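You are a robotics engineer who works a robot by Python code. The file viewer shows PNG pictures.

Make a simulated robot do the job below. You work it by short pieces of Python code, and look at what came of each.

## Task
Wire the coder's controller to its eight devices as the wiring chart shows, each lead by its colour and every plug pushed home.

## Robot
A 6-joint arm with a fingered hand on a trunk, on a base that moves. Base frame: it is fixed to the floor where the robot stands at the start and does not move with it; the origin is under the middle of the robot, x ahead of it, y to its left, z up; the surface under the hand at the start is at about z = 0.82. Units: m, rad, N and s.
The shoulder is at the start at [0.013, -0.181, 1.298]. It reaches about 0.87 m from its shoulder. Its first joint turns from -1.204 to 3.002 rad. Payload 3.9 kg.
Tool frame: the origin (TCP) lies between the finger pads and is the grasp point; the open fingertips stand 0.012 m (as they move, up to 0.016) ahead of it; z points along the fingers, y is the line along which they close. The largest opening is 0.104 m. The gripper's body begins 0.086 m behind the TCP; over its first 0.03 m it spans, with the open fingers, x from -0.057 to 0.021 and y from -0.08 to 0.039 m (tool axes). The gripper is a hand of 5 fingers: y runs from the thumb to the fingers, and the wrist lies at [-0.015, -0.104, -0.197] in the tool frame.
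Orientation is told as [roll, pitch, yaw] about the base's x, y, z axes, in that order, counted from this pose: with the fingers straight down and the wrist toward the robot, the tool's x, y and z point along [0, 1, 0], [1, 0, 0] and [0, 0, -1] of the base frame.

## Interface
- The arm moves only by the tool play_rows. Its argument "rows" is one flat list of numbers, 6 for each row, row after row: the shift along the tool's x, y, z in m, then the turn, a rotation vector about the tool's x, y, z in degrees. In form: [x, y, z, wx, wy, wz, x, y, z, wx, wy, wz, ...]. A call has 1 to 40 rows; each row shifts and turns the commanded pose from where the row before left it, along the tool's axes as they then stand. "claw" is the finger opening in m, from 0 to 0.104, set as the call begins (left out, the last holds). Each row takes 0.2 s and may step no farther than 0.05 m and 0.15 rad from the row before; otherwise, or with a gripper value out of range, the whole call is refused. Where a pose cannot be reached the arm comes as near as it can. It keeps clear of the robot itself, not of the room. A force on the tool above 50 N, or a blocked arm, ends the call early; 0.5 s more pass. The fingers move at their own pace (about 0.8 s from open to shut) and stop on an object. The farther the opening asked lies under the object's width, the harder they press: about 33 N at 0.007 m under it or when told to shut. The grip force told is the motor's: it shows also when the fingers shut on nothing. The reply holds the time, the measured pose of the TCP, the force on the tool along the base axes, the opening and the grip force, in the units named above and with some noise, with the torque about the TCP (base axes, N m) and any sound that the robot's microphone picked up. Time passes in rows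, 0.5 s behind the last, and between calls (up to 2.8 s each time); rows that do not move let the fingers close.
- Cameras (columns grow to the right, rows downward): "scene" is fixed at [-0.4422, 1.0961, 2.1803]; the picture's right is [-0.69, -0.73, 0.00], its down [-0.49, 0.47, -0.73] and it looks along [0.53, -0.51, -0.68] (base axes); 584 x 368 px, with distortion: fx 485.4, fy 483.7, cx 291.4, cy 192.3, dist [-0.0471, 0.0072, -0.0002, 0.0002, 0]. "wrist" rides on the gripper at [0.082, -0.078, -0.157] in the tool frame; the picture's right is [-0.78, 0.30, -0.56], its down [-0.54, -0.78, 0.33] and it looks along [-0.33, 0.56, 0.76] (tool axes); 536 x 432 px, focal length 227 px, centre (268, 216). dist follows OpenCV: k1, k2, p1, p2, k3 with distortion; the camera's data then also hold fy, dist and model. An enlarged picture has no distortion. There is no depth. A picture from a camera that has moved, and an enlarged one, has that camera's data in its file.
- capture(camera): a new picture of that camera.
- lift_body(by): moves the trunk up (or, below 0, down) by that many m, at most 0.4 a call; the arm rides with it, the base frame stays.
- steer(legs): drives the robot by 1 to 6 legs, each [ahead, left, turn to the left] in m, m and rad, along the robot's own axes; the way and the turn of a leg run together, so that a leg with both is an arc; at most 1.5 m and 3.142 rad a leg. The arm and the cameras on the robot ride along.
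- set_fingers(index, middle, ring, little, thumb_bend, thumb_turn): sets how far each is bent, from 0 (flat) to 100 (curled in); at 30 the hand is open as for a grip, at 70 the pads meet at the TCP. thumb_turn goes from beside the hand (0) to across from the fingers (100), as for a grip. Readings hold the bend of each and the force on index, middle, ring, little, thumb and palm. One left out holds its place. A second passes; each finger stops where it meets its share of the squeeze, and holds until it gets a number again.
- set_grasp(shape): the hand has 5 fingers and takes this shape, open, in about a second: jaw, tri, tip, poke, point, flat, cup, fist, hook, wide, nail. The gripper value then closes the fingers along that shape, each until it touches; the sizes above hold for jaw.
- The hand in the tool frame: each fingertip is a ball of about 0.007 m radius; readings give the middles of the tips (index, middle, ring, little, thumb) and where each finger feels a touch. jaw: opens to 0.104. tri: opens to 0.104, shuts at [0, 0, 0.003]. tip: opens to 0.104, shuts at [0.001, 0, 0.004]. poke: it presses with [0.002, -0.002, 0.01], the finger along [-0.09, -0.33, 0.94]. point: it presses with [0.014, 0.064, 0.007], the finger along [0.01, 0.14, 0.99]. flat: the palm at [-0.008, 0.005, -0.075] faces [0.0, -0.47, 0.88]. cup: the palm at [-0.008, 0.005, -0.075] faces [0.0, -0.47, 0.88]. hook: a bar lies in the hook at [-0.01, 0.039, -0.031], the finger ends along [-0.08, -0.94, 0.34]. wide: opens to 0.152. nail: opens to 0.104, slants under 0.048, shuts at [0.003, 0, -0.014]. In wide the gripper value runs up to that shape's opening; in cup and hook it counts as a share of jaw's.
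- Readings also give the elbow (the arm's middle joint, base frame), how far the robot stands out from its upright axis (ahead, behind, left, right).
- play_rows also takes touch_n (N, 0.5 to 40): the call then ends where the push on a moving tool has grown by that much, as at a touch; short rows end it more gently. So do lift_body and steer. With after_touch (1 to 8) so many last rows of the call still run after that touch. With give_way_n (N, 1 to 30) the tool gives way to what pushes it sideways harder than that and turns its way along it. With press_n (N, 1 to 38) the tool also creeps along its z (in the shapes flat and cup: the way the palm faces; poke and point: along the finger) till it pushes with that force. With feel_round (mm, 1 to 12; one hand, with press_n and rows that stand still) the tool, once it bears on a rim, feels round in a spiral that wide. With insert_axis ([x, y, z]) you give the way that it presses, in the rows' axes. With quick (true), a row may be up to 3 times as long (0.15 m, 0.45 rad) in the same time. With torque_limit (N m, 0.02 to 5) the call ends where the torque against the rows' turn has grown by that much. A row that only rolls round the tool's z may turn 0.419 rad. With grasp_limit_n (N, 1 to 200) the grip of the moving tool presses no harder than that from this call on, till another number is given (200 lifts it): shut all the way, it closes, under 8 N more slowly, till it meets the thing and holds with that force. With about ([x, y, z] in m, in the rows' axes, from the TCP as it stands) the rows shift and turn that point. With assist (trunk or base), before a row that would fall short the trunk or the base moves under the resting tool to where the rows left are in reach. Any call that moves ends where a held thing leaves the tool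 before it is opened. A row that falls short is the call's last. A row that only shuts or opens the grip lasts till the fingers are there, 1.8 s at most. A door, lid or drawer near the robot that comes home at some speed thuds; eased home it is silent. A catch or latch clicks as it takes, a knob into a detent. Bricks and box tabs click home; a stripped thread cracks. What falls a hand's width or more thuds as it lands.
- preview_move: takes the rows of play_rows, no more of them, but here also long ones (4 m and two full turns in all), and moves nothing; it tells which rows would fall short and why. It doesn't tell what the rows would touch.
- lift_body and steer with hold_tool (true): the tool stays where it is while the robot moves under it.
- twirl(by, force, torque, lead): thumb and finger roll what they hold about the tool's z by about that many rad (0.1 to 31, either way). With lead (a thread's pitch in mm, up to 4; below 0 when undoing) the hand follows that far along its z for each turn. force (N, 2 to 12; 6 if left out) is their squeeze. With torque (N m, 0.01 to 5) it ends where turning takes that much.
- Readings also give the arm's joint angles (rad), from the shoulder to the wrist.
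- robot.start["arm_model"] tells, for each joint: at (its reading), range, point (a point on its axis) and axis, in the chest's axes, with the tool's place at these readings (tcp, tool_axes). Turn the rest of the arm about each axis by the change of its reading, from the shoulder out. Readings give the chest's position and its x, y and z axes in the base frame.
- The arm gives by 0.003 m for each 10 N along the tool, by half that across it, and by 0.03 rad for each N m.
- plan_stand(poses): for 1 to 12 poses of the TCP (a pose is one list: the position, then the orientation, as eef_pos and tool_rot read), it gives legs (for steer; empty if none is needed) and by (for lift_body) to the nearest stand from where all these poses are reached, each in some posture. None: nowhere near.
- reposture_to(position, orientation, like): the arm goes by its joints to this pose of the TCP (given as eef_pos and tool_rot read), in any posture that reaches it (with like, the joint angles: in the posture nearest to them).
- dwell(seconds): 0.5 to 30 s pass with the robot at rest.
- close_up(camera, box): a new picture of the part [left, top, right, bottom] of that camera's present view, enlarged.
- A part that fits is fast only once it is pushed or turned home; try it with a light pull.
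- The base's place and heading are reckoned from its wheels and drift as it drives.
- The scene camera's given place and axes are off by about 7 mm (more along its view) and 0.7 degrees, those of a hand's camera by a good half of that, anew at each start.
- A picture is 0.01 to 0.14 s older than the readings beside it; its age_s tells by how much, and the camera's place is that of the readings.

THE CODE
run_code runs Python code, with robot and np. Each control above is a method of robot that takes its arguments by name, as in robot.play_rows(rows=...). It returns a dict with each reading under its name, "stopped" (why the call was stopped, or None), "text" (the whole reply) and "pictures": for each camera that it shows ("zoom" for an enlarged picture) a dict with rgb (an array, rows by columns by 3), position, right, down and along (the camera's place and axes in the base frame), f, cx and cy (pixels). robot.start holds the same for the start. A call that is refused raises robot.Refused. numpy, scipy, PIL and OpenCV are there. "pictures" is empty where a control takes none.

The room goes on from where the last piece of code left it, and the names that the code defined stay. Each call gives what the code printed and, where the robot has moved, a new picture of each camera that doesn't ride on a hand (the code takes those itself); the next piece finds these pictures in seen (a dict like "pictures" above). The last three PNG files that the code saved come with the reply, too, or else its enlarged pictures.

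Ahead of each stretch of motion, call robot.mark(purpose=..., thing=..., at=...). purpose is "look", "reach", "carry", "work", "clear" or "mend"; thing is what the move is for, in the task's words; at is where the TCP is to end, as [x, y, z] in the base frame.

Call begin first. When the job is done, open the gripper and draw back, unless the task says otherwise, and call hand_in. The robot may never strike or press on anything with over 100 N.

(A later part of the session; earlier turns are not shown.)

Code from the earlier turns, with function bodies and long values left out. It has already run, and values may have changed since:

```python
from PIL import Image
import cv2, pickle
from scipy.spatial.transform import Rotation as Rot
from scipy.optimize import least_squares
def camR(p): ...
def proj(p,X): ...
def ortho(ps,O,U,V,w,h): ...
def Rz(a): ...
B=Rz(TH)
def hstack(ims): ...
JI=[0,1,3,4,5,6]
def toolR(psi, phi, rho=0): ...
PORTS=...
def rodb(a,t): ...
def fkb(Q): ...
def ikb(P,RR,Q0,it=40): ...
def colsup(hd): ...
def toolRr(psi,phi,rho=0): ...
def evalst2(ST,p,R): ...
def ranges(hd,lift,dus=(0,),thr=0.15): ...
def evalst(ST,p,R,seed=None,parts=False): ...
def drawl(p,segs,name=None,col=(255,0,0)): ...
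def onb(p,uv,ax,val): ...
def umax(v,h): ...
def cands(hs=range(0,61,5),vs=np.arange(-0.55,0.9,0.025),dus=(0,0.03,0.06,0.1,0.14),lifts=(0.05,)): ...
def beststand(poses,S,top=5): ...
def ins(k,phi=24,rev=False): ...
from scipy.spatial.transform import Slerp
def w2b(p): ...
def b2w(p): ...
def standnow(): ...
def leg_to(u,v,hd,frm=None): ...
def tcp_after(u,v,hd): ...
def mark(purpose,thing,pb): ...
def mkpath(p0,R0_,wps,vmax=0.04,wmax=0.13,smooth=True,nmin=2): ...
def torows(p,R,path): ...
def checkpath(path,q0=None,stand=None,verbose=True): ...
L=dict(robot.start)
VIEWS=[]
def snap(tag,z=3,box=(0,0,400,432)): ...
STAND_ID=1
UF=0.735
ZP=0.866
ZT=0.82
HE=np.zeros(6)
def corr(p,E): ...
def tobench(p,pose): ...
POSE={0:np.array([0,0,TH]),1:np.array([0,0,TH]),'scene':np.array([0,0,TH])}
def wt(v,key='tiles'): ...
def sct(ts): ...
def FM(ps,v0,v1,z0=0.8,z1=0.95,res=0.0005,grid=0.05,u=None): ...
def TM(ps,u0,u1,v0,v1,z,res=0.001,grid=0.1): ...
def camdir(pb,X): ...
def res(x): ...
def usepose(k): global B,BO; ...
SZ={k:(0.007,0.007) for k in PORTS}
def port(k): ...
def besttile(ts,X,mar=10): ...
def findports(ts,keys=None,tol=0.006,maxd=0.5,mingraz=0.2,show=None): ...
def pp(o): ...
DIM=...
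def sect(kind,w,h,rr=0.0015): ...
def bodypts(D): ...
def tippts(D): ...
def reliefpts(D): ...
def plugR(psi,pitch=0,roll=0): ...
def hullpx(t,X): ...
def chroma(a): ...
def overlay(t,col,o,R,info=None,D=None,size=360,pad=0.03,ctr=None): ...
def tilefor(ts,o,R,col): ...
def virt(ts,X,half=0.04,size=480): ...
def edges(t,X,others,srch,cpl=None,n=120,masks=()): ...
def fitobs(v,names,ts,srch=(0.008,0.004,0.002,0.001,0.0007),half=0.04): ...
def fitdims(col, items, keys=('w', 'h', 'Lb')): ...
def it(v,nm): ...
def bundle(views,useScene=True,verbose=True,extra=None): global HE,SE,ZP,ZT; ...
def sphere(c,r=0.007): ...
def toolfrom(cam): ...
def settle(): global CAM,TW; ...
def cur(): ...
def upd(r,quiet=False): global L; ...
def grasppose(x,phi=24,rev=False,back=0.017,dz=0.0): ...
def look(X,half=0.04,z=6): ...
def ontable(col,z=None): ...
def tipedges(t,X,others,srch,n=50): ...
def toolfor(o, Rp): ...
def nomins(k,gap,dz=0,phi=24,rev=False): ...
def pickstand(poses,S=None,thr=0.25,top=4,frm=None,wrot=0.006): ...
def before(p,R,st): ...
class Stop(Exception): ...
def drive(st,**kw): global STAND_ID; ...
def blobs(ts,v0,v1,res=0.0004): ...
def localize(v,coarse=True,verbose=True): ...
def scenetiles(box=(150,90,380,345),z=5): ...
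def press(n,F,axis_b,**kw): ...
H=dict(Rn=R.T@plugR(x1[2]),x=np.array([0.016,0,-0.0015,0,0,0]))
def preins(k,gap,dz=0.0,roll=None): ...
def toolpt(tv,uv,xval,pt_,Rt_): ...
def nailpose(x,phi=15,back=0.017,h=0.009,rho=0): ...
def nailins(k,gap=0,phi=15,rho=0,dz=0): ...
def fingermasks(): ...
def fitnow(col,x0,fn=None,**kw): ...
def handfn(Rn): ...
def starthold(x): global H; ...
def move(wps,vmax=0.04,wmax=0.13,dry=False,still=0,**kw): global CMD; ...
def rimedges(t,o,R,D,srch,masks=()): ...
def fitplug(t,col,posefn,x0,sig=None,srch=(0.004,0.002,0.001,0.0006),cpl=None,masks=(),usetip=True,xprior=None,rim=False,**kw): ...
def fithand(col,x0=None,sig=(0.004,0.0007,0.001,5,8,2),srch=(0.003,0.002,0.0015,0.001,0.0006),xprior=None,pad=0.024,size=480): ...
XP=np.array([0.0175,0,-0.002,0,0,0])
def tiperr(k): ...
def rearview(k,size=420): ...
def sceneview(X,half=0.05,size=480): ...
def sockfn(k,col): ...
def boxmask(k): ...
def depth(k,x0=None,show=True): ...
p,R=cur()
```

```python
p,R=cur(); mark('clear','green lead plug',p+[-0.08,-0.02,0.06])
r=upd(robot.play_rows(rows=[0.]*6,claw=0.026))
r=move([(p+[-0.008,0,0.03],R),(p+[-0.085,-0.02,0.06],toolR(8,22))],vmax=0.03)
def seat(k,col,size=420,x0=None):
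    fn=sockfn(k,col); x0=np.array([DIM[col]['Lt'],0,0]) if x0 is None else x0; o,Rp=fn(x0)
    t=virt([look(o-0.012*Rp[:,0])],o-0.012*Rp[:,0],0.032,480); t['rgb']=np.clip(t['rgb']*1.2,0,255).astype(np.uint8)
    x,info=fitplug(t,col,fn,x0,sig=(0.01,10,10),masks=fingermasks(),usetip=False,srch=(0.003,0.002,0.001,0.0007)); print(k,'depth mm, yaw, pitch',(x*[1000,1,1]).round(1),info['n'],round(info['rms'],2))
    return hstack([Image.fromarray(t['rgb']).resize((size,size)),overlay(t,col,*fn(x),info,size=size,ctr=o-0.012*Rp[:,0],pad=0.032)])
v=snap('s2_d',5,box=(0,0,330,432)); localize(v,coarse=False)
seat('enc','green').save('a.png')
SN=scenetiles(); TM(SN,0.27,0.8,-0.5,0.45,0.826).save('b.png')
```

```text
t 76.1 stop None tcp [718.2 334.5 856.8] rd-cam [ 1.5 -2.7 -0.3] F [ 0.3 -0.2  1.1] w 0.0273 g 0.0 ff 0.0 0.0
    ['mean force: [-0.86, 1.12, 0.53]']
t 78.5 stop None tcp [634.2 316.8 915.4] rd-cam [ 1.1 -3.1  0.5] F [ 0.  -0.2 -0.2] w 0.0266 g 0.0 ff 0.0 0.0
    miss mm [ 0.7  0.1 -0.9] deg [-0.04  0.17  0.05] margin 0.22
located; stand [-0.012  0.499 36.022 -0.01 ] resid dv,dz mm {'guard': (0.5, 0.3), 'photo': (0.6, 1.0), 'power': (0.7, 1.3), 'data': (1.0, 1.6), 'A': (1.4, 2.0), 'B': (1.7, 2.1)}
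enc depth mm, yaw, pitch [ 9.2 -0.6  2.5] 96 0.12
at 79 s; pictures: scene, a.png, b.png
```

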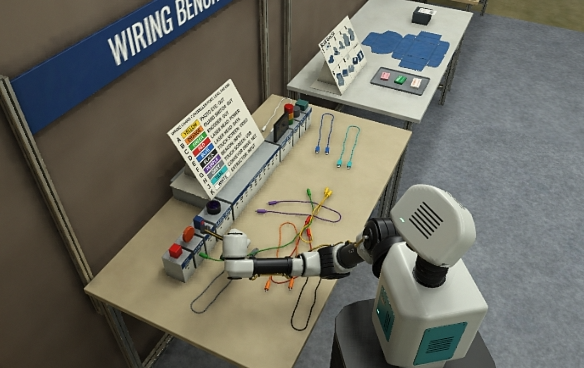

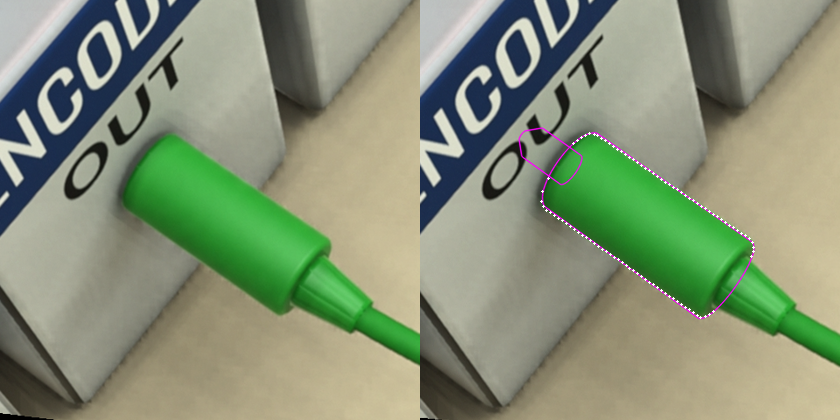

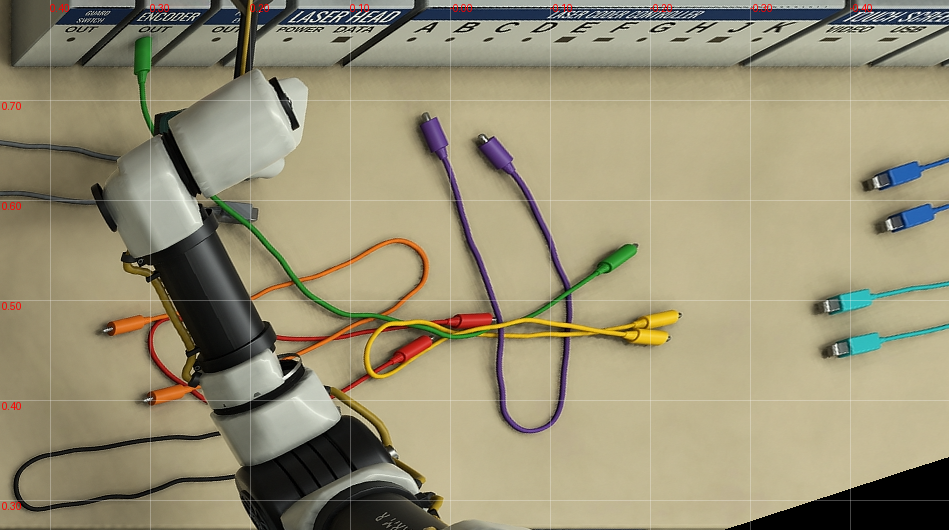

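```python
v['obs']=findports(wt(v),tol=0.004)
def localize(v,coarse=True,verbose=True,wold=0.1):
    sid=v['stand']; ts=wt(v); o=ts[0]['position']
    if coarse:
        bl=blobs(ts,o[1]-0.45,o[1]+0.15); D=[camdir(ts[0],[UF,b[0],b[1]]) for b in bl]
        rays=np.array(D)@camR(ts[0]); best=(-1,None); ks=list(PORTS); pv=np.array([PORTS[k] for k in ks]); sw=np.array([SZ[k] for k in ks]); bw=np.array(bl)[:,2:]
        typ=(np.abs(bw[:,None]-sw[None]).max(2)<0.003)
        for a in np.radians(np.arange(-4,4.01,0.2)):
            rr=rays@Rz(a).T
            for du in np.arange(-0.03,0.0301,0.001):
                tt=(UF-o[0]-du)/rr[:,0]; vv=o[1]+tt*rr[:,1]; zz=o[2]+tt*rr[:,2]; wz=np.exp(-((zz-ZP)/0.002)**2)
                if wz.sum()<best[0]: continue
                dvs=np.arange(-0.03,0.0301,0.001); sc=(np.exp(-((vv[None,:,None]+dvs[:,None,None]-pv[None,None])/0.003)**2)*typ[None]).max(2)@wz
                j=sc.argmax(); s_=sc[j]-0.1*(a/0.04)**2-0.1*(du/0.02)**2-0.1*(dvs[j]/0.02)**2
                if s_>best[0]: best=(s_,(a,du,dvs[j]))
        a,du,dv=best[1]; th=POSE[sid][2]-a; ow=corr(v['tiles'][0],HE)['position']; POSE[sid]=np.r_[(ow-Rz(th)@(o+[du,dv,0]))[:2],th]
        if verbose: print('coarse score %.1f of %d: yaw %.1f du %.0f dv %.0f'%(best[0],len(bl),np.degrees(a),du*1000,dv*1000))
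    v['obs']=findports(wt(v),tol=0.004)
    vs=[q for q in VIEWS if q['stand']==sid and q.get('obs')]; x0=POSE[sid].copy(); p0=tobench(corr(v['base'],HE),x0)['position']
    def res(x):
        r=[]
        for q in vs:
            pb=tobench(corr(q['base'],HE),x); Rc=camR(pb)
            for k,ob in q['obs'].items():
                c=Rc@(port(k)-pb['position']); d=np.linalg.norm(c); r.append((c/d-ob[0])*d/(0.0001+0.0004*d)*(1 if q is v else wold))
        return np.concatenate(r+[[(x[2]-x0[2])/0.01]])
    so=least_squares(res,x0,loss='soft_l1',x_scale='jac'); POSE[sid]=so.x; usepose(STAND_ID)
    v['obs']=findports(wt(v),tol=0.004); p1=tobench(corr(v['base'],HE),so.x)['position']
    if verbose: print('located; shift mm',((p1-p0)*1000).round(1)[:2],'yaw %.2f'%np.degrees(x0[2]-so.x[2]),'stand',standnow().round(3),'resid dv,dz',{k:tuple(np.round(np.array(x[1][:2])*1000,1).tolist()) for k,x in v['obs'].items()})
localize(v,coarse=False)
SZ6=scenetiles((285,180,345,260),6); TM(SZ6,0.36,0.58,-0.25,0.13,0.826,res=0.00027,grid=0).save('a.png')
ts=[look(np.array([0.47,vv,0.825]),z=6) for vv in (0.08,0.0,-0.08,-0.18)]; TM(ts,0.36,0.58,-0.25,0.13,0.826,res=0.00027,grid=0).save('b.png')
```

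```text
located; shift mm [-0.4  0.2] yaw -0.00 stand [-0.013  0.5   36.02  -0.01 ] resid dv,dz {'guard': (0.8, -0.7), 'photo': (0.2, 0.1), 'power': (0.0, 0.3), 'data': (0.1, 0.6), 'A': (0.2, 1.0), 'B': (0.4, 1.1)}
at 79 s; pictures: a.png, b.png
```

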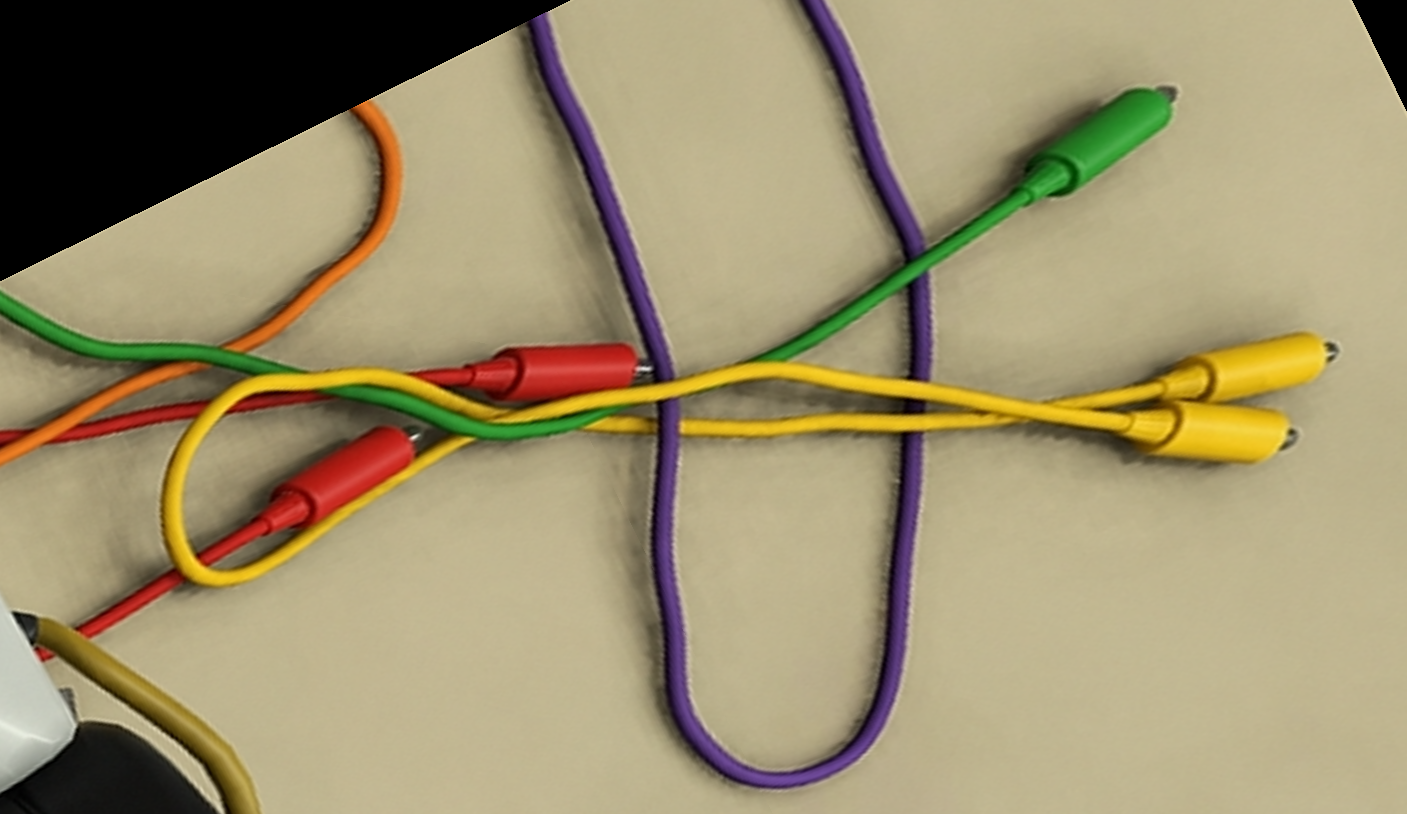

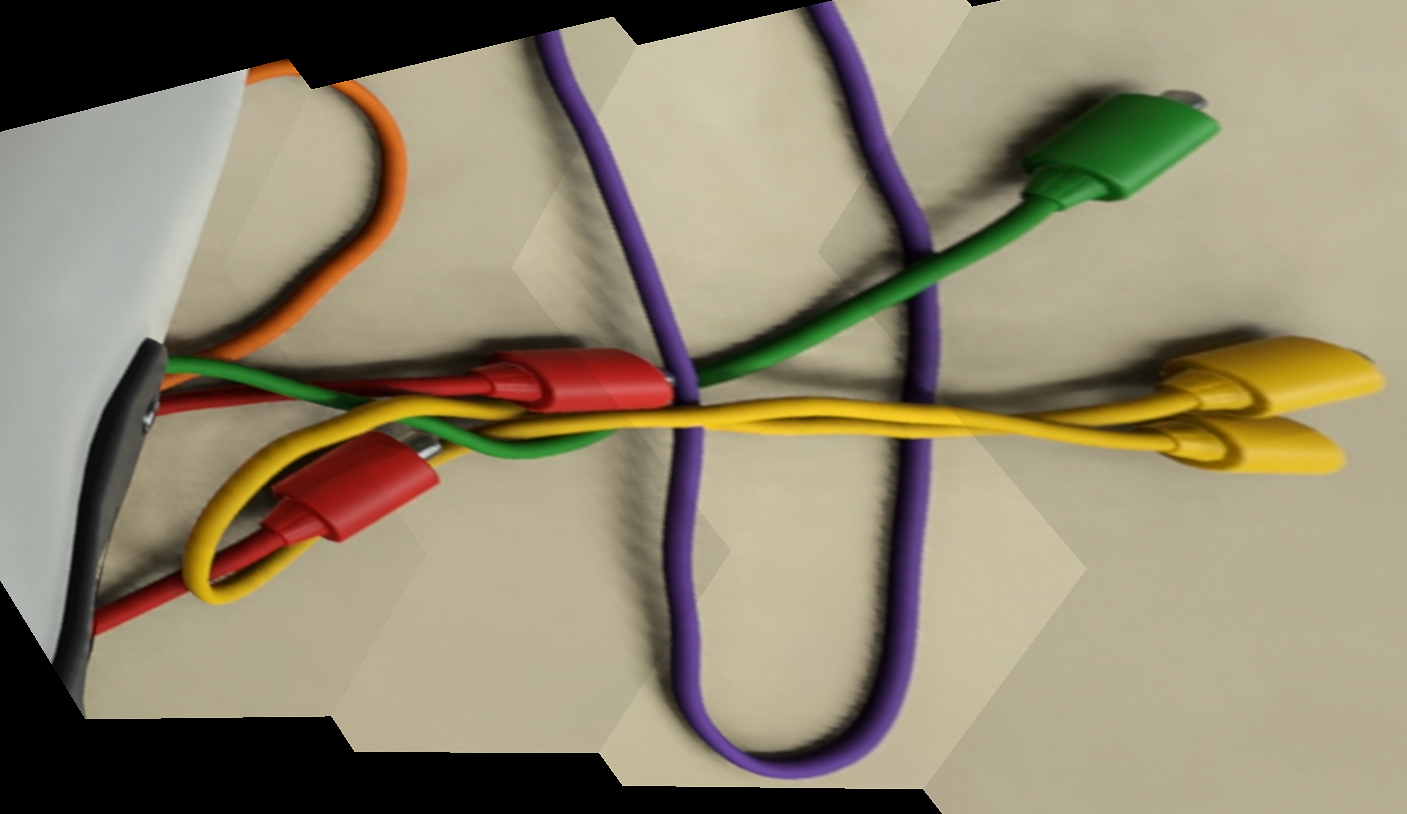

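```python
def evalN(S,p,R,ns=8):
    S=np.array(S,float); best=None
    seeds=[[0.6,0.45,0,0.8,-0.3,-1.7,2.7],[0.6,0.45,0,0.8,-0.3,-1.7,-2.7],[-0.7,1.3,0,1.3,0.3,-1.2,2.6],[-0.7,1.3,0,1.3,-0.8,-1.2,-2.6],[-0.7,1.3,0,1.3,1.2,-1.2,2.0],[0.3,0.6,0,1.3,2.5,1.5,0],[0.3,0.6,0,1.3,-2.5,1.5,0],[-0.7,1.5,0,1.3,2.2,-1.2,-2.]]
    for sd in seeds[:ns]:
        m,Q,W=evalst(S,p,R,np.array(sd))
        if best is None: best=[m,Q,W]
        else:
            k=m>best[0]; best[0][k]=m[k];best[1][k]=Q[k];best[2][k]=W[k]
    return best
S=cands(hs=range(-30,121,15),vs=np.arange(-0.5,0.7,0.05),dus=(0,0.06,0.12),lifts=(0.05,-0.05))
for x in ([0.463,-0.217,-96],[0.463,-0.217,-80],[0.55,-0.18,-54],[0.478,-0.04,-88]):
    m,Q,W=evalN(S,*nailpose(x,18)); print(x)
    for br in (Q[:,5]<0,Q[:,5]>0):
        mm=np.where(br,m,-1)
        for j in np.argsort(-mm)[:3]: print('   ',S[j].round(2),mm[j].round(2),Q[j,JI].round(2))
Image.new('RGB',(8,8)).save('a.png')
```

```text
[0.463, -0.217, -96]
    [ 0.08 -0.4  90.    0.05] 0.46 [-0.26  0.86  1.59  1.54 -1.54 -1.45]
    [-0.   -0.2  75.    0.05] 0.45 [-0.45  1.02  1.55  1.61 -1.54 -1.79]
    [ 0.08 -0.45 90.   -0.05] 0.41 [-0.19  1.08  1.74  1.75 -1.56 -1.25]
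    [ 0.08 -0.35 90.    0.05] 0.57 [-0.42  0.92  1.25 -1.49  1.44  1.26]
    [ 0.06 -0.2  75.    0.05] 0.52 [-0.51  0.96  1.33 -1.57  1.48  1.09]
    [ 0.08 -0.3  90.    0.05] 0.51 [-0.65  1.01  1.35 -1.35  1.29  1.2 ]
[0.463, -0.217, -80]
    [-0.04 -0.3  90.    0.05] 0.4 [-0.43  1.05  1.38  1.63 -1.57 -1.96]
    [  0.06  -0.5  105.     0.05] 0.38 [-0.18  0.93  1.31  1.59 -1.62 -1.69]
    [ -0.    -0.45 105.     0.05] 0.37 [-0.35  1.05  1.24  1.74 -1.54 -1.86]
    [ 0.08 -0.3  90.    0.05] 0.54 [-0.53  0.96  1.38 -1.58  1.47  1.11]
    [ 0.06 -0.15 75.    0.05] 0.51 [-0.64  1.01  1.44 -1.66  1.48  0.93]
    [  0.06  -0.45 105.     0.05] 0.49 [-0.37  0.97  1.03 -1.46  1.52  1.05]
[0.55, -0.18, -54]
    [ 0.06  0.3  15.    0.05] 0.36 [ 0.44  0.43  0.76 -0.2  -1.62  2.64]
    [ 0.03  0.4  15.   -0.05] 0.3 [ 0.57  0.64  0.7  -0.12 -1.65  2.43]
    [ 0.07  0.35  0.   -0.05] 0.3 [ 0.68  0.3   0.77 -0.43 -1.71  2.39]
    [ 0.08 -0.2  90.    0.05] 0.48 [-0.68  1.08  1.34 -1.69  1.49  0.68]
    [ 0.04  0.25 45.    0.05] 0.47 [-0.43  1.11  1.   -2.23  1.48 -0.18]
    [-0.01  0.1  60.    0.05] 0.45 [-0.44  1.1   0.99 -2.09  1.55  0.01]
[0.478, -0.04, -88]
    [-0.   -0.   75.    0.05] 0.42 [-0.47  1.03  1.55  1.55 -1.58 -1.91]
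    [ 0.08 -0.2  90.    0.05] 0.41 [-0.29  0.88  1.6   1.51 -1.6  -1.57]
    [ 0.08 -0.25 90.   -0.05] 0.37 [-0.24  1.12  1.76  1.76 -1.61 -1.38]
    [ 0.08 -0.15 90.    0.05] 0.53 [-0.45  0.95  1.26 -1.52  1.48  1.14]
    [ 0.06 -0.   75.    0.05] 0.49 [-0.54  0.99  1.33 -1.61  1.51  0.97]
    [ 0.08 -0.1  90.    0.05] 0.47 [-0.68  1.03  1.35 -1.39  1.32  1.09]
at 79 s; pictures: a.png
```

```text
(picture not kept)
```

```python
def evalF(S,p,R):
    S=np.array(S,float); best=None; ps=np.arctan2(R[1,0],R[0,0])
    for q0,q1,q4 in ((-0.5,1.0,-1.6),(0.2,0.6,-2.3),(0.0,0.7,-0.8),(0.2,0.7,2.3)):
        seed=np.tile([q0,q1,0,1.3,q4,1.4,0.],(len(S),1)); seed[:,6]=np.clip((-1.9-ps+np.radians(S[:,2])-(q4+1.6)*0.5+np.pi)%(2*np.pi)-np.pi,-2.8,2.8)
        m,Q,W=evalst(S,p,R,seed); m[Q[:,5]<0]=-1
        if best is None: best=[m,Q,W]
        else:
            k=m>best[0]; best[0][k]=m[k];best[1][k]=Q[k];best[2][k]=W[k]
    return best
def rng_(vs,m,thr=0.2):
    k=np.r_[False,m>thr,False]; d=np.diff(k.astype(int)); return [(round(float(vs[a]),2),round(float(vs[b-1]),2)) for a,b in zip(np.nonzero(d==1)[0],np.nonzero(d==-1)[0])]
vs=np.arange(-0.7,0.8,0.025)
TG={'ins':nailins('C',0,17),'pre':nailins('C',0.09,17,dz=0.015),'ins+20':nailins('C',0,17,20),'ins-20':nailins('C',0,17,-20)}
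for nm,x in dict(m96=[0.463,0,-96],m54=[0.55,0,-54],p10=[0.66,0,12],p45=[0.64,0,45],p105=[0.47,0,105],p105far=[0.62,0,105],blk=[0.36,0,-80],gry=[0.62,0,-94],wht=[0.93,0,100]).items(): TG[nm]=nailpose(x,18)
for hd in (45,60,75,90):
  for lift in (0.05,-0.03):
    ub=0.275-0.03-colsup(hd); S=np.array([(ub,v,hd,lift) for v in vs]); print('=== hd',hd,'ub %.3f'%ub,'lift',lift)
    print(' F',{k:rng_(vs,evalF(S,*t)[0]) for k,t in TG.items()})
    print(' N',{k:rng_(vs,evalst2(S,*t)[0]) for k,t in TG.items()})
Image.new('RGB',(8,8)).save('a.png')
```

```text
=== hd 45 ub 0.036 lift 0.05
 F {'ins': [(0.38, 0.45)], 'pre': [(-0.17, -0.17), (0.25, 0.35), (0.58, 0.6)], 'ins+20': [(0.15, 0.43)], 'ins-20': [], 'm96': [(0.28, 0.48)], 'm54': [(0.3, 0.53)], 'p10': [(0.35, 0.5)], 'p45': [], 'p105': [], 'p105far': [(-0.15, 0.0)], 'blk': [(0.25, 0.38)], 'gry': [], 'wht': []}
 N {'ins': [(-0.02, 0.48)], 'pre': [(0.15, 0.33)], 'ins+20': [(-0.12, 0.43)], 'ins-20': [(0.13, 0.48)], 'm96': [(0.3, 0.5)], 'm54': [], 'p10': [(0.08, 0.55)], 'p45': [(0.03, 0.38)], 'p105': [(-0.02, 0.08)], 'p105far': [(-0.12, 0.13)], 'blk': [(0.3, 0.35)], 'gry': [], 'wht': []}
=== hd 45 ub 0.036 lift -0.03
 F {'ins': [(-0.12, -0.12), (0.28, 0.35)], 'pre': [(0.2, 0.23)], 'ins+20': [(0.1, 0.25)], 'ins-20': [], 'm96': [(0.25, 0.28)], 'm54': [(0.33, 0.35)], 'p10': [(0.23, 0.28)], 'p45': [], 'p105': [], 'p105far': [(-0.15, 0.03)], 'blk': [(0.23, 0.23)], 'gry': [], 'wht': []}
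 N {'ins': [(-0.1, 0.03), (0.15, 0.33)], 'pre': [], 'ins+20': [(-0.17, 0.23)], 'ins-20': [(0.0, 0.45), (0.5, 0.55)], 'm96': [(0.25, 0.25)], 'm54': [], 'p10': [(-0.2, -0.2), (0.05, 0.25)], 'p45': [(0.0, 0.15)], 'p105': [(-0.05, 0.03)], 'p105far': [(-0.15, 0.05)], 'blk': [], 'gry': [], 'wht': []}
=== hd 60 ub 0.041 lift 0.05
 F {'ins': [(0.15, 0.35), (0.45, 0.45)], 'pre': [(0.1, 0.18)], 'ins+20': [(-0.02, 0.15)], 'ins-20': [(0.38, 0.38), (0.43, 0.48)], 'm96': [(0.08, 0.3), (0.48, 0.48)], 'm54': [(0.18, 0.38), (0.53, 0.53)], 'p10': [(0.18, 0.28)], 'p45': [], 'p105': [], 'p105far': [(-0.17, -0.07)], 'blk': [(0.1, 0.23)], 'gry': [], 'wht': []}
 N {'ins': [(-0.1, 0.2), (0.5, 0.5)], 'pre': [(-0.22, -0.22)], 'ins+20': [(-0.2, 0.05)], 'ins-20': [(0.0, 0.5)], 'm96': [(0.1, 0.25)], 'm54': [(0.23, 0.25), (0.3, 0.33)], 'p10': [(-0.2, -0.2), (-0.07, 0.18)], 'p45': [(-0.1, 0.15)], 'p105': [(-0.1, 0.0)], 'p105far': [(-0.25, 0.0)], 'blk': [(0.15, 0.2)], 'gry': [], 'wht': []}
=== hd 60 ub 0.041 lift -0.03
 F {'ins': [(0.08, 0.13)], 'pre': [], 'ins+20': [(-0.05, 0.05)], 'ins-20': [(0.23, 0.25)], 'm96': [(0.08, 0.13)], 'm54': [(0.18, 0.18)], 'p10': [(-0.27, -0.27), (0.08, 0.1)], 'p45': [], 'p105': [], 'p105far': [(-0.22, -0.1)], 'blk': [(0.1, 0.13)], 'gry': [], 'wht': []}
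 N {'ins': [(-0.17, -0.17)], 'pre': [], 'ins+20': [(-0.25, -0.17), (-0.02, 0.0)], 'ins-20': [], 'm96': [(0.08, 0.08)], 'm54': [], 'p10': [(-0.25, -0.22), (0.08, 0.08)], 'p45': [(-0.37, -0.37), (-0.12, 0.03)], 'p105': [(-0.12, -0.07)], 'p105far': [(-0.47, -0.45), (-0.3, -0.1)], 'blk': [(0.1, 0.1)], 'gry': [], 'wht': []}
=== hd 75 ub 0.055 lift 0.05
 F {'ins': [(-0.02, 0.1)], 'pre': [(-0.02, 0.03)], 'ins+20': [(-0.17, -0.02)], 'ins-20': [(0.13, 0.28)], 'm96': [(-0.12, 0.1)], 'm54': [(0.03, 0.18)], 'p10': [(0.0, 0.1)], 'p45': [], 'p105': [], 'p105far': [], 'blk': [(-0.05, 0.13)], 'gry': [(0.1, 0.13)], 'wht': []}
 N {'ins': [(-0.2, -0.15)], 'pre': [(-0.3, -0.3)], 'ins+20': [(-0.27, -0.2)], 'ins-20': [], 'm96': [(-0.07, 0.1)], 'm54': [(0.08, 0.15)], 'p10': [(-0.27, -0.05)], 'p45': [(-0.37, -0.35), (-0.27, 0.0)], 'p105': [(-0.2, -0.1)], 'p105far': [(-0.47, -0.1)], 'blk': [(0.03, 0.1)], 'gry': [(0.05, 0.23)], 'wht': []}
=== hd 75 ub 0.055 lift -0.03
 F {'ins': [(-0.05, -0.02)], 'pre': [(-0.05, -0.05)], 'ins+20': [(-0.2, -0.1)], 'ins-20': [(0.08, 0.08)], 'm96': [(-0.1, -0.02)], 'm54': [(0.03, 0.03)], 'p10': [(-0.07, -0.02)], 'p45': [(-0.1, -0.1)], 'p105': [], 'p105far': [(-0.27, -0.27)], 'blk': [(-0.02, 0.03)], 'gry': [(0.03, 0.05)], 'wht': []}
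 N {'ins': [], 'pre': [], 'ins+20': [(-0.32, -0.3)], 'ins-20': [], 'm96': [(-0.1, -0.05)], 'm54': [], 'p10': [(-0.32, -0.32)], 'p45': [(-0.42, -0.1)], 'p105': [(-0.6, -0.6), (-0.25, -0.15)], 'p105far': [(-0.52, -0.22)], 'blk': [(-0.02, 0.0)], 'gry': [(0.0, 0.03)], 'wht': []}
=== hd 90 ub 0.075 lift 0.05
 F {'ins': [(-0.2, -0.07)], 'pre': [(-0.15, -0.1)], 'ins+20': [(-0.3, -0.17)], 'ins-20': [(-0.02, 0.08)], 'm96': [(-0.3, -0.02)], 'm54': [(-0.12, 0.03)], 'p10': [(-0.17, -0.02)], 'p45': [], 'p105': [], 'p105far': [], 'blk': [(-0.22, 0.03)], 'gry': [(-0.07, 0.13)], 'wht': []}
 N {'ins': [(-0.27, -0.27)], 'pre': [], 'ins+20': [], 'ins-20': [], 'm96': [(-0.27, -0.05)], 'm54': [(-0.07, 0.0)], 'p10': [(-0.35, -0.3)], 'p45': [(-0.45, -0.15)], 'p105': [(-0.6, -0.6), (-0.37, -0.17)], 'p105far': [(-0.55, -0.22)], 'blk': [(-0.15, 0.0)], 'gry': [(-0.12, 0.08)], 'wht': []}
=== hd 90 ub 0.075 lift -0.03
 F {'ins': [(-0.17, -0.17)], 'pre': [], 'ins+20': [(-0.35, -0.25)], 'ins-20': [], 'm96': [(-0.27, -0.15)], 'm54': [(-0.12, -0.1)], 'p10': [(-0.17, -0.15)], 'p45': [(-0.25, -0.2)], 'p105': [], 'p105far': [(-0.37, -0.37)], 'blk': [(-0.2, -0.07)], 'gry': [(-0.15, -0.12)], 'wht': []}
 N {'ins': [], 'pre': [], 'ins+20': [], 'ins-20': [], 'm96': [(-0.27, -0.17)], 'm54': [(-0.12, -0.12)], 'p10': [(-0.4, -0.4)], 'p45': [(-0.5, -0.35), (-0.25, -0.22)], 'p105': [(-0.65, -0.62), (-0.45, -0.22)], 'p105far': [(-0.6, -0.35)], 'blk': [(-0.17, -0.12)], 'gry': [(-0.17, -0.12)], 'wht': []}
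at 79 s; pictures: a.png
```

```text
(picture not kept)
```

```python
def fitscene(col,x0,ts=None,half=0.06):
    ts=SN if ts is None else ts; fn=ontable(col); t=virt(ts,fn(x0)[0],half); x,info=fitplug(t,col,fn,x0,srch=(0.008,0.004,0.002,0.001),usetip=False)
    print(col,np.round(x[:2]*1000,1),x[2].round(1),info['n'],round(info['rms'],2)); return x,overlay(t,col,*fn(x),info,size=240)
xo1,i1=fitscene('orange',[0.473,0.340,102]); xo2,i2=fitscene('orange',[0.405,0.298,101])
hstack([i1,i2]).save('a.png')
def opposes(kind,a,phi=21,rho=0):
    if kind=='pick': p,R=nailpose(a,phi); return [(p,R),(p+[0,0,0.04],R)]
    if kind=='ins': return [nailins(a,-0.008,phi-7,rho),nailins(a,0.075,phi-7,rho,dz=0.012)]
def plan(ops,S,frm=None,thr=0.25,fixed=0.15,wrot=0.004,ev=None):
    s=standnow() if frm is None else np.array(frm); S=np.vstack([s,S]); ev=evalst2 if ev is None else ev
    D=np.hypot(S[:,None,0]-S[None,:,0],S[:,None,1]-S[None,:,1])+wrot*np.abs(S[:,None,2]-S[None,:,2]); dl=np.abs(S[:,None,3]-S[None,:,3])>0.005
    D=D+fixed*(D>0.004)+0.15*dl
    c=np.full(len(S),1e9);c[0]=0;back=[];ms=[]
    for poses in ops:
        m=np.min([ev(S,p,R)[0] for p,R in poses],0); ms.append(m); T=c[:,None]+D; back.append(T.argmin(0)); c=T.min(0)+3*np.maximum(0,thr-m)+0.1*np.maximum(0,0.5-m)+50*(m<0.08)
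    j=c.argmin();out=[]
    for b,m in zip(back[::-1],ms[::-1]): out.append((S[j],m[j])); j=b[j]
    out=out[::-1]
    for st,m in out: print('  stand',st.round(3),'margin %.2f'%m)
    return [o[0] for o in out]
S=cands(hs=range(10,66,5),vs=np.arange(0.2,0.8,0.025),dus=(0,0.04,0.08),lifts=(0.05,-0.01))
for order in ([xo1,'guard',xo2,'B'],[xo1,'B',xo2,'guard']):
    print(order); sts=plan([opposes('pick',order[0]),opposes('ins',order[1]),opposes('pick',order[2]),opposes('ins',order[3])],S)
```

```text
orange [471.3 340.6] 102.8 98 0.21
orange [401.5 300.3] 104.0 90 0.14
[array([  0.471,   0.341, 102.753]), 'guard', array([  0.401,   0.3  , 103.965]), 'B']
  stand [ 0.001  0.5   30.     0.05 ] margin 0.40
  stand [-0.002  0.525 45.     0.05 ] margin 0.26
  stand [ 0.032  0.4   35.     0.05 ] margin 0.28
  stand [ 0.032  0.4   35.     0.05 ] margin 0.39
[array([  0.471,   0.341, 102.753]), 'B', array([  0.401,   0.3  , 103.965]), 'guard']
  stand [ 0.012  0.45  30.    -0.01 ] margin 0.26
  stand [ 0.012  0.45  30.    -0.01 ] margin 0.25
  stand [ 0.012  0.45  30.     0.05 ] margin 0.25
  stand [-0.002  0.525 45.     0.05 ] margin 0.26
at 79 s; pictures: a.png
```

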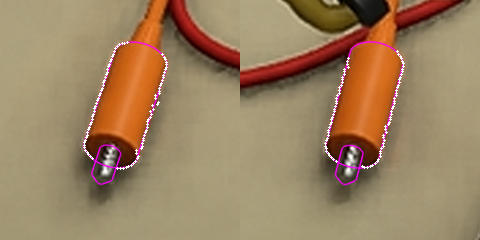

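```python
S=cands(hs=np.arange(20,41,2.5),vs=np.arange(0.38,0.52,0.0125),dus=(0,0.015),lifts=(-0.01,0.01,0.03,0.05))
ms=beststand(opposes('pick',xo1)+opposes('ins','B')+opposes('pick',xo2),S,top=6)
Image.new('RGB',(8,8)).save('a.png')
```

```text
[ 0.028  0.38  35.     0.05 ] [0.38 0.47 0.39 0.49 0.43 0.36]
[ 0.036  0.392 32.5    0.05 ] [0.37 0.46 0.39 0.5  0.43 0.36]
[ 0.021  0.392 32.5    0.03 ] [0.45 0.43 0.35 0.47 0.43 0.33]
[ 0.043  0.38  35.     0.05 ] [0.35 0.44 0.5  0.47 0.4  0.33]
[ 0.03   0.405 30.     0.03 ] [0.44 0.42 0.35 0.48 0.44 0.32]
[ 0.028  0.38  35.     0.03 ] [0.44 0.41 0.46 0.44 0.4  0.32]
at 79 s; pictures: a.png
```

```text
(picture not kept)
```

```python
def mkpath(p0,R0_,wps,vmax=0.04,wmax=0.13,smooth=True,nmin=2):
    P=[np.array(p0)]+[np.array(w[0],float) for w in wps]; Rs=[R0_]+[w[1] for w in wps]
    c=[0]
    for i in range(1,len(P)):
        vm=wps[i-1][2] if len(wps[i-1])>2 else vmax
        c.append(c[-1]+max(np.linalg.norm(P[i]-P[i-1])/vm,Rot.from_matrix(Rs[i]@Rs[i-1].T).magnitude()/wmax,1e-3))
    c=np.array(c); n=max(nmin,int(np.ceil(c[-1]+1.5)))
    sp=np.minimum(1,np.minimum(np.arange(n)+0.8,n-np.arange(n)-0.35)/2.0); s=np.cumsum(sp)/sp.sum()*c[-1]
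    sl=Slerp(c,Rot.from_matrix(Rs)); P=np.array(P)
    def at(x):
        x=np.clip(x,0,c[-1]); return np.array([np.interp(x,c,P[:,k]) for k in range(3)]),sl(x)
    out=[]
    for x in s:
        h=min(0.8,x,c[-1]-x) if smooth else 0
        a=[at(x+d*h) for d in (-1,0,1)]
        out.append((np.mean([q[0] for q in a],0),Rot.concatenate([q[1] for q in a]).mean().as_matrix()))
    return out
CPL=dict(green=(-0.77,-0.72),purple=(0.33,0.68),red=(1.35,-0.1),orange=(0.65,-1.0),yellow=(0.2,-1.5),blue=(-0.8,0.65),teal=(-1.0,-0.02),grey=(-0.05,0.04),black=(0,0.02),white=(0.02,-0.04))
def colmask(im,col):
    ch=chroma(cv2.GaussianBlur(im,(0,0),1.0))-np.array([0.08,-0.24]); dv=np.array(CPL[col])-[0.08,-0.24]; nv=np.linalg.norm(dv); s=ch@dv/nv; n=np.linalg.norm(ch,axis=2); g=im.astype(float).mean(2)
    m=(s>0.45*nv)&(s>0.9*n)&(g>0)
    if col=='grey': m&=(g>60)&(g<170)&(n<0.5)
    if col=='black': m=(g<55)&(g>0)
    if col=='white': m&=(g>150)
    return m
def findplug(col,x0,ts,rad=0.03,dang=25):
    res=0.0005; n=int((rad+0.03)/res); im=ortho(ts,[x0[0]+n*res,x0[1]+n*res,ZT+0.0075],[0,-res,0],[-res,0,0],2*n+1,2*n+1); m=colmask(im,col).astype(np.float32); D=DIM[col]; best=(-9,)
    ii,jj=np.indices((141,141)); du=(70-ii)*res; dv=(70-jj)*res; I,J=np.indices(m.shape); pen=0.15*(np.hypot(I-n,J-n)*res/rad)**2+9*(np.hypot(I-n,J-n)*res>rad)
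    for a in np.arange(-dang,dang+1,3)+x0[2]:
        c,s=np.cos(np.radians(a)),np.sin(np.radians(a)); x=du*c+dv*s; y=np.abs(-du*s+dv*c)
        inn=(x<0)&(x>-0.03)&(y<D['w']/2); out=(x<0.005)&(x>-0.034)&(y<D['w']/2+0.005)&~inn&~((x<-0.029)&(y<0.005))
        sc=cv2.filter2D(m,-1,(inn/inn.sum()-0.8*out/out.sum()).astype(np.float32),borderType=0)-pen; k=np.unravel_index(sc.argmax(),sc.shape)
        if sc[k]>best[0]: best=(sc[k],np.array([x0[0]+(n-k[0])*res,x0[1]+(n-k[1])*res,a]))
    print('coarse',col,'score %.2f'%best[0],np.round(best[1]*[1000,1000,1],1)); return best[1]
NEWSTAND=False
def lift(to,**kw):
    d=to-standnow()[3]
    if abs(d)>0.008:
        r=upd(robot.lift_body(by=float(d),**kw))
        if r['stopped']: raise Stop(r['stopped'])
def relocate(tag,box=(0,0,400,432),z=4,coarse=True):
    v=snap(tag,z,box)
    try: localize(v,coarse=coarse)
    except Exception as e: print('no localisation',repr(e))
    return v
def pregrasp(x,phi=21,back=0.019,h=0.04):
    pg,Rg=nailpose(x,phi,back); return pg-0.012*plugR(x[2])[:,0]+[0,0,h-0.005],Rg
mark('reach','orange lead plug',nailpose(xo1,21,0.019)[0])
lift(0.03); drive([0.033,0.39,32.5])
p,R=cur(); pp_,Rp_=pregrasp(xo1)
move([((p+pp_)/2+[-0.02,0,0.025],toolR(55,21)),(pp_,Rp_)],claw=0.026)
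v=relocate('s3_a')
x1=findplug('orange',xo1,wt(v)); x1,im1=fitnow('orange',x1); hstack([im1,Image.fromarray(v['base']['rgb'])]).save('a.png')
```

```text
t 79.7 stop None tcp [632.5 317.1 953.7] rd-cam [ 2.2 -1.4  1.2] F [-0.3 -0.3 -0.1] w 0.0266 g 0.1 ff 0.0 0.1
t 81.8 stop None tcp [663.1 167.2 954.2] rd-cam [ 1.6 -1.   0.7] F [0.  0.  0.7] w 0.0266 g 0.1 ff 0.0 0.0
   stand [ 0.033  0.392 32.468  0.03 ]
t 85.8 stop None tcp [477.5 310.5 849.6] rd-cam [ 1.6 -0.7  1.1] F [-0.4  0.3  0.4] w 0.0266 g 0.0 ff 0.1 0.1
    miss mm [ 0.5 -2.   0.2] deg [-0.38  0.11  0.14] margin 0.25
coarse score 2.0 of 2: yaw -0.4 du 3 dv 1
located; shift mm [-0.  -1.8] yaw 0.27 stand [ 0.036  0.392 32.338  0.03 ] resid dv,dz {'guard': (-0.1, -0.0), 'photo': (0.1, -0.1)}
coarse orange score 0.93 [471.3 340.1 104.8]
fit [471.5 339.9] [104.6] n 94 rms 0.16
at 86 s; pictures: scene, a.png
```

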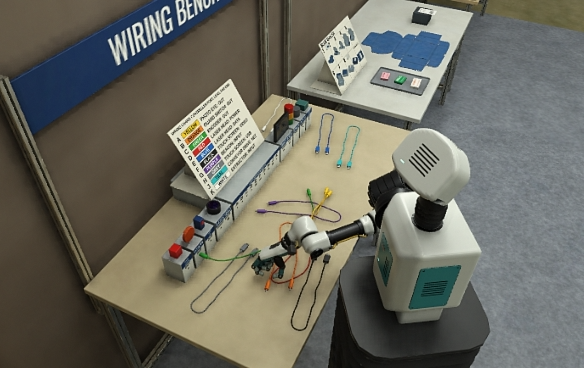

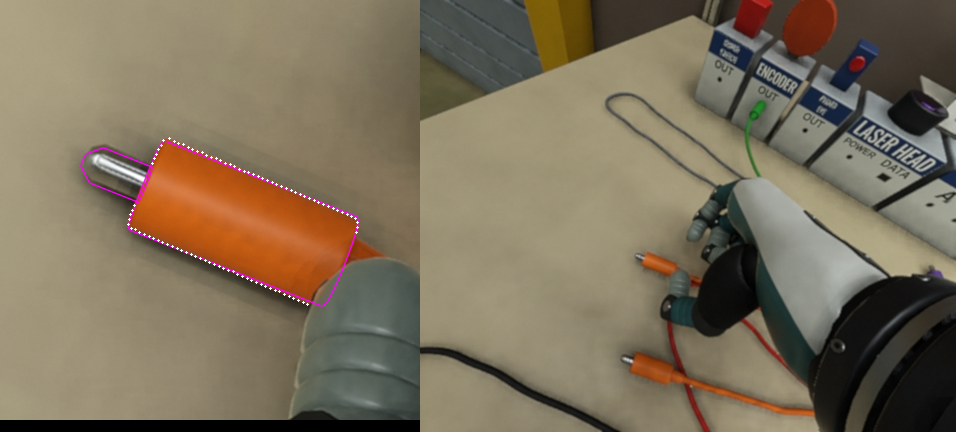

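```python
def zforce(): return (B.T@np.array(L.get('mean force',L['force'])))[2]
def grab(col,x1,phi=21,back=0.019,via=None):
    pg,Rg=nailpose(x1,phi,back,h=0.0078)
    move((via or [])+[(pg+[0,0,0.016],Rg,0.012),(pg,Rg,0.005)])
    if max(L['finger forces'])<1.5 or max(L['finger forces'])>6: press(4,3,[0,0,-1])
    if max(L['finger forces'])<0.8: press(3,3,[0,0,-1])
    p,R=cur(); tz=[(p+R@np.array(L['fingertips'][k]))[2] for k in (0,4)]; print('   tips z',np.round(tz,4),L['finger forces'])
    if np.mean(tz)>0.8305: raise Stop('tips too high')
    x2,im0=fitnow(col,x1,srch=(0.003,0.002,0.001))
    press(6,3,[0,0,-1],claw=0.0,grasp_limit_n=5)
    starthold(x2); global XP; XP=H['x'].copy(); XP[2]=-0.002; im=fithand(col,xprior=XP,size=420)
    if not 0.006<L['gripper_width']<0.02: raise Stop('width')
    return hstack([im0,im])
grab('orange',x1,back=0.018).save('a.png')
```

```text
t 87.6 stop None tcp [475.7 324.4 813.5] rd-cam [0.5 1.2 0.9] F [-0.2 -0.4  0.9] w 0.0266 g 0.0 ff 0.0 1.4
    ['touch: [-, -, -, -, [-0.0015, -0.0235, -0.0075]]']
    miss mm [ 0.8 -0.2  0.4] deg [ 0.44 -0.06 -0.12] margin 0.45
t 88.6 stop None tcp [475.4 324.1 813. ] rd-cam [0.6 1.1 0.9] F [-0.1 -0.7  2.6] w 0.0267 g 0.0 ff 0.1 3.2
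    ['mean force: [0.12, -0.2, 2.47]', 'touch: [-, -, -, -, [-0.0025, -0.0235, -0.0079]]']
   tips z [0.827 0.827] [0.1, 0.0, 0.0, 0.1, 3.2, 0.1]
fit [472.7 339.6] [102.1] n 93 rms 0.09
t 90.7 stop None tcp [476.  322.6 811.9] rd-cam [-0.1  1.8  0.8] F [-0.7 -1.   2.5] w 0.0088 g 4.8 ff 7.1 7.5
    ['mean force: [-0.29, -0.27, 2.72]', 'touch: [[0.0029, 0.0053, -0.0138], -, -, -, [0.0029, -0.0115, -0.014]]']
start [18.9 -2.6 -0.8]
in hand: ahead,left,up mm [17.6  0.1 -2.1] yaw,pitch,roll [ 3.4 -1.6  0. ] n 46 rms 0.14 tip [466.8 346.6 825.1]
at 91 s; pictures: scene, a.png
```

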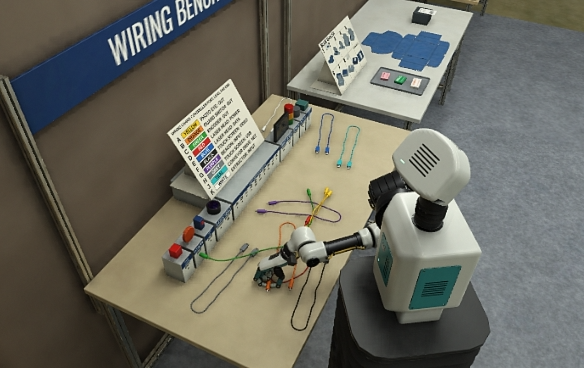

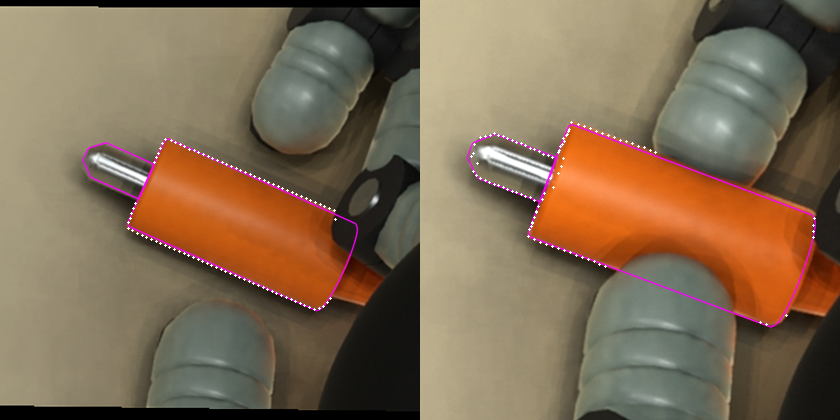

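```python
def liftwp(h=0.025):
    p,R=cur(); return (p+[0,0,h],R,0.008)
def atpre(k,tag,coarse=False):
    im=fithand(H['col'],xprior=XP,size=420); v=relocate(tag,box=(0,0,330,432),z=5,coarse=coarse); tiperr(k)
    return hstack([im,Image.fromarray(v['base']['rgb'])])
mark('carry','orange lead plug to port B',preins('B',0)[0])
pi_,Ri=preins('B',0.075,0.012)
move([liftwp(),([0.52,0.22,0.885],toolR(62,21)),(pi_+[-0.02,0.04,0.005],toolR(12,21)),(pi_,Ri)],vmax=0.025,wmax=0.11,claw=0.0,grasp_limit_n=12)
atpre('B','s3_b').save('a.png')
SN=scenetiles(); TM(SN,0.27,0.8,-0.5,0.45,0.826).save('b.png')
```

```text
t 95.7 stop None tcp [634.8  42.8 868.5] rd-cam [ 1.9 -2.2 -0.6] F [-0.9 -0.4  0.6] w 0.0082 g 5.5 ff 5.2 5.5
    ['touch: [[0.0029, 0.0045, -0.0134], -, -, -, [0.0026, -0.01, -0.014]]']
    miss mm [ 0.1  5.4 -0.2] deg [-0.09 -0.13  0.18] margin 0.42
in hand: ahead,left,up mm [17.6 -0.3 -2.3] yaw,pitch,roll [ 2.5 -0.3 -0.1] n 44 rms 0.28 tip [660.1  44.5 882.9]
located; shift mm [ 0.3 -0.2] yaw 0.07 stand [ 0.036  0.391 32.411  0.03 ] resid dv,dz {'data': (0.7, -0.2), 'A': (0.2, -0.1), 'B': (0.0, -0.0), 'C': (-0.1, -0.0), 'D': (-0.1, 0.1), 'E': (-0.1, 0.2), 'F': (-0.1, 0.2), 'G': (-0.2, 0.2), 'H': (-0.1, 0.3), 'J': (0.0, 0.4)}
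tip - socket mm [-74.6   4.5  12.3] yaw,pitch,roll [-0.6  1.4 -0.2]
at 98 s; pictures: scene, a.png, b.png
```

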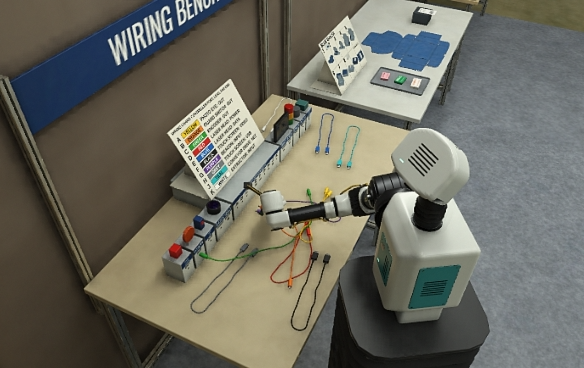

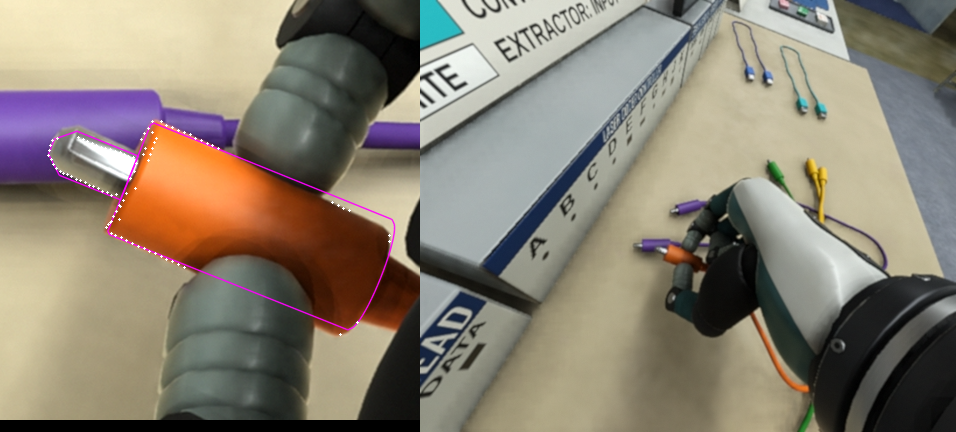

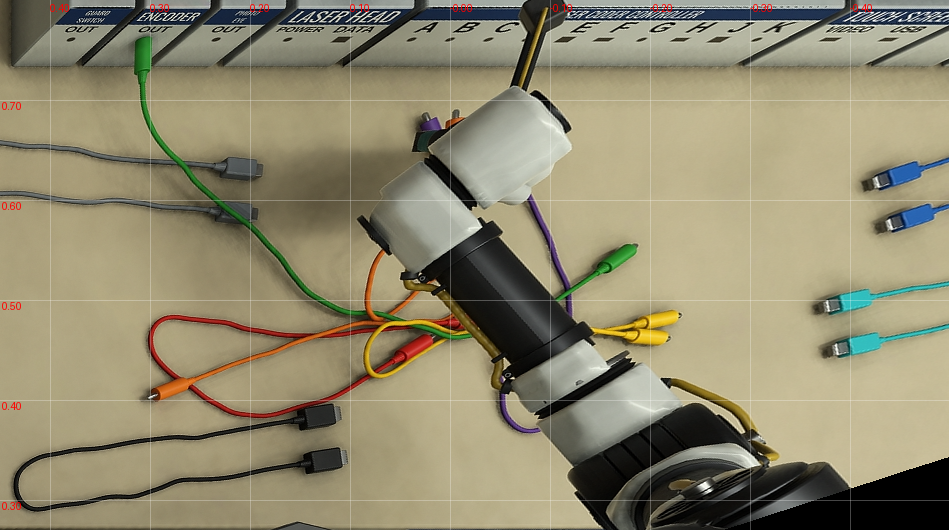

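```python
def fithand(col,x0=None,sig=(0.004,0.0007,0.0007,6,9,2),srch=(0.003,0.002,0.0015,0.001,0.0006),xprior=None,pad=0.024,size=480,multi=True):
    fn,mid=handfn(H['Rn']); x0=H['x'] if x0 is None else np.array(x0,float); o,R=fn(x0); t=virt([look(o+R@[-0.01,0,0])],o+R@[-0.01,0,0],0.032,480)
    mk=fingermasks(); best=None; xprior=x0 if xprior is None else xprior
    for d in ([(0,0),(4,7),(-5,7),(7,0),(-6,0),(0,13)] if multi else [(0,0)]):
        x,info=fitplug(t,col,fn,x0+np.r_[0,0,0,d,0],sig=sig,srch=srch,masks=mk,xprior=xprior,rim=True)
        o,Rp=fn(x); pxm=t['f']/np.linalg.norm(o-t['position']); D=DIM[col]; X=bodypts(D)@Rp.T+o
        E,N,_=edges(t,X,[tippts(D)@Rp.T+o,reliefpts(D)@Rp.T+o],8,info['cpl'],masks=mk); r=((proj(t,X)@N.T).max(0)-(E*N).sum(1))/pxm if len(E) else np.zeros(0)
        X3,E3,A3=rimedges(t,o,Rp,D,14,mk); r3=((proj(t,X3@Rp.T+o)-E3)*A3).sum(1)/pxm if len(E3) else np.zeros(0)
        sc=np.exp(-(r/0.00025)**2).sum()+np.exp(-(r3/0.0003)**2).sum()-0.5*np.sum(((x-xprior)/np.array(sig))**2)
        if best is None or sc>best[0]: best=(sc,x,info)
        if d==(0,0) and len(r)>35 and np.mean(np.abs(r)<0.0003)>0.88 and len(r3)>5 and np.mean(np.abs(r3)<0.0003)>0.8: break
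    sc,x,info=best; o,Rp=fn(x); p,Rt=cur()
    H.update(x=x,o=Rt.T@(o-p),R=Rt.T@Rp,col=col,info=info)
    print('in hand: ahead,left,up mm',(x[:3]*1000).round(1),'yaw,pitch,roll',x[3:].round(1),'n',info['n'],'rms %.2f score %.0f'%(info['rms'],sc))
    if t['rgb'].mean()<120: t['rgb']=np.clip(t['rgb']*1.3,0,255).astype(np.uint8)
    H['t']=t
    return overlay(t,col,o,Rp,info,size=size,pad=pad)
im=fithand('orange',xprior=XP,size=560); tiperr('B'); hstack([im,Image.fromarray(H['t']['rgb'][80:400,80:400]).resize((560,560),Image.LANCZOS)]).save('a.png')
```

```text
in hand: ahead,left,up mm [17.3  0.3 -2.7] yaw,pitch,roll [ 5.2  5.5 -0.1] n 54 rms 0.10 score 51
tip - socket mm [-74.8   6.3  14.6] yaw,pitch,roll [ 2.   7.2 -0.3]
at 98 s; pictures: a.png
```

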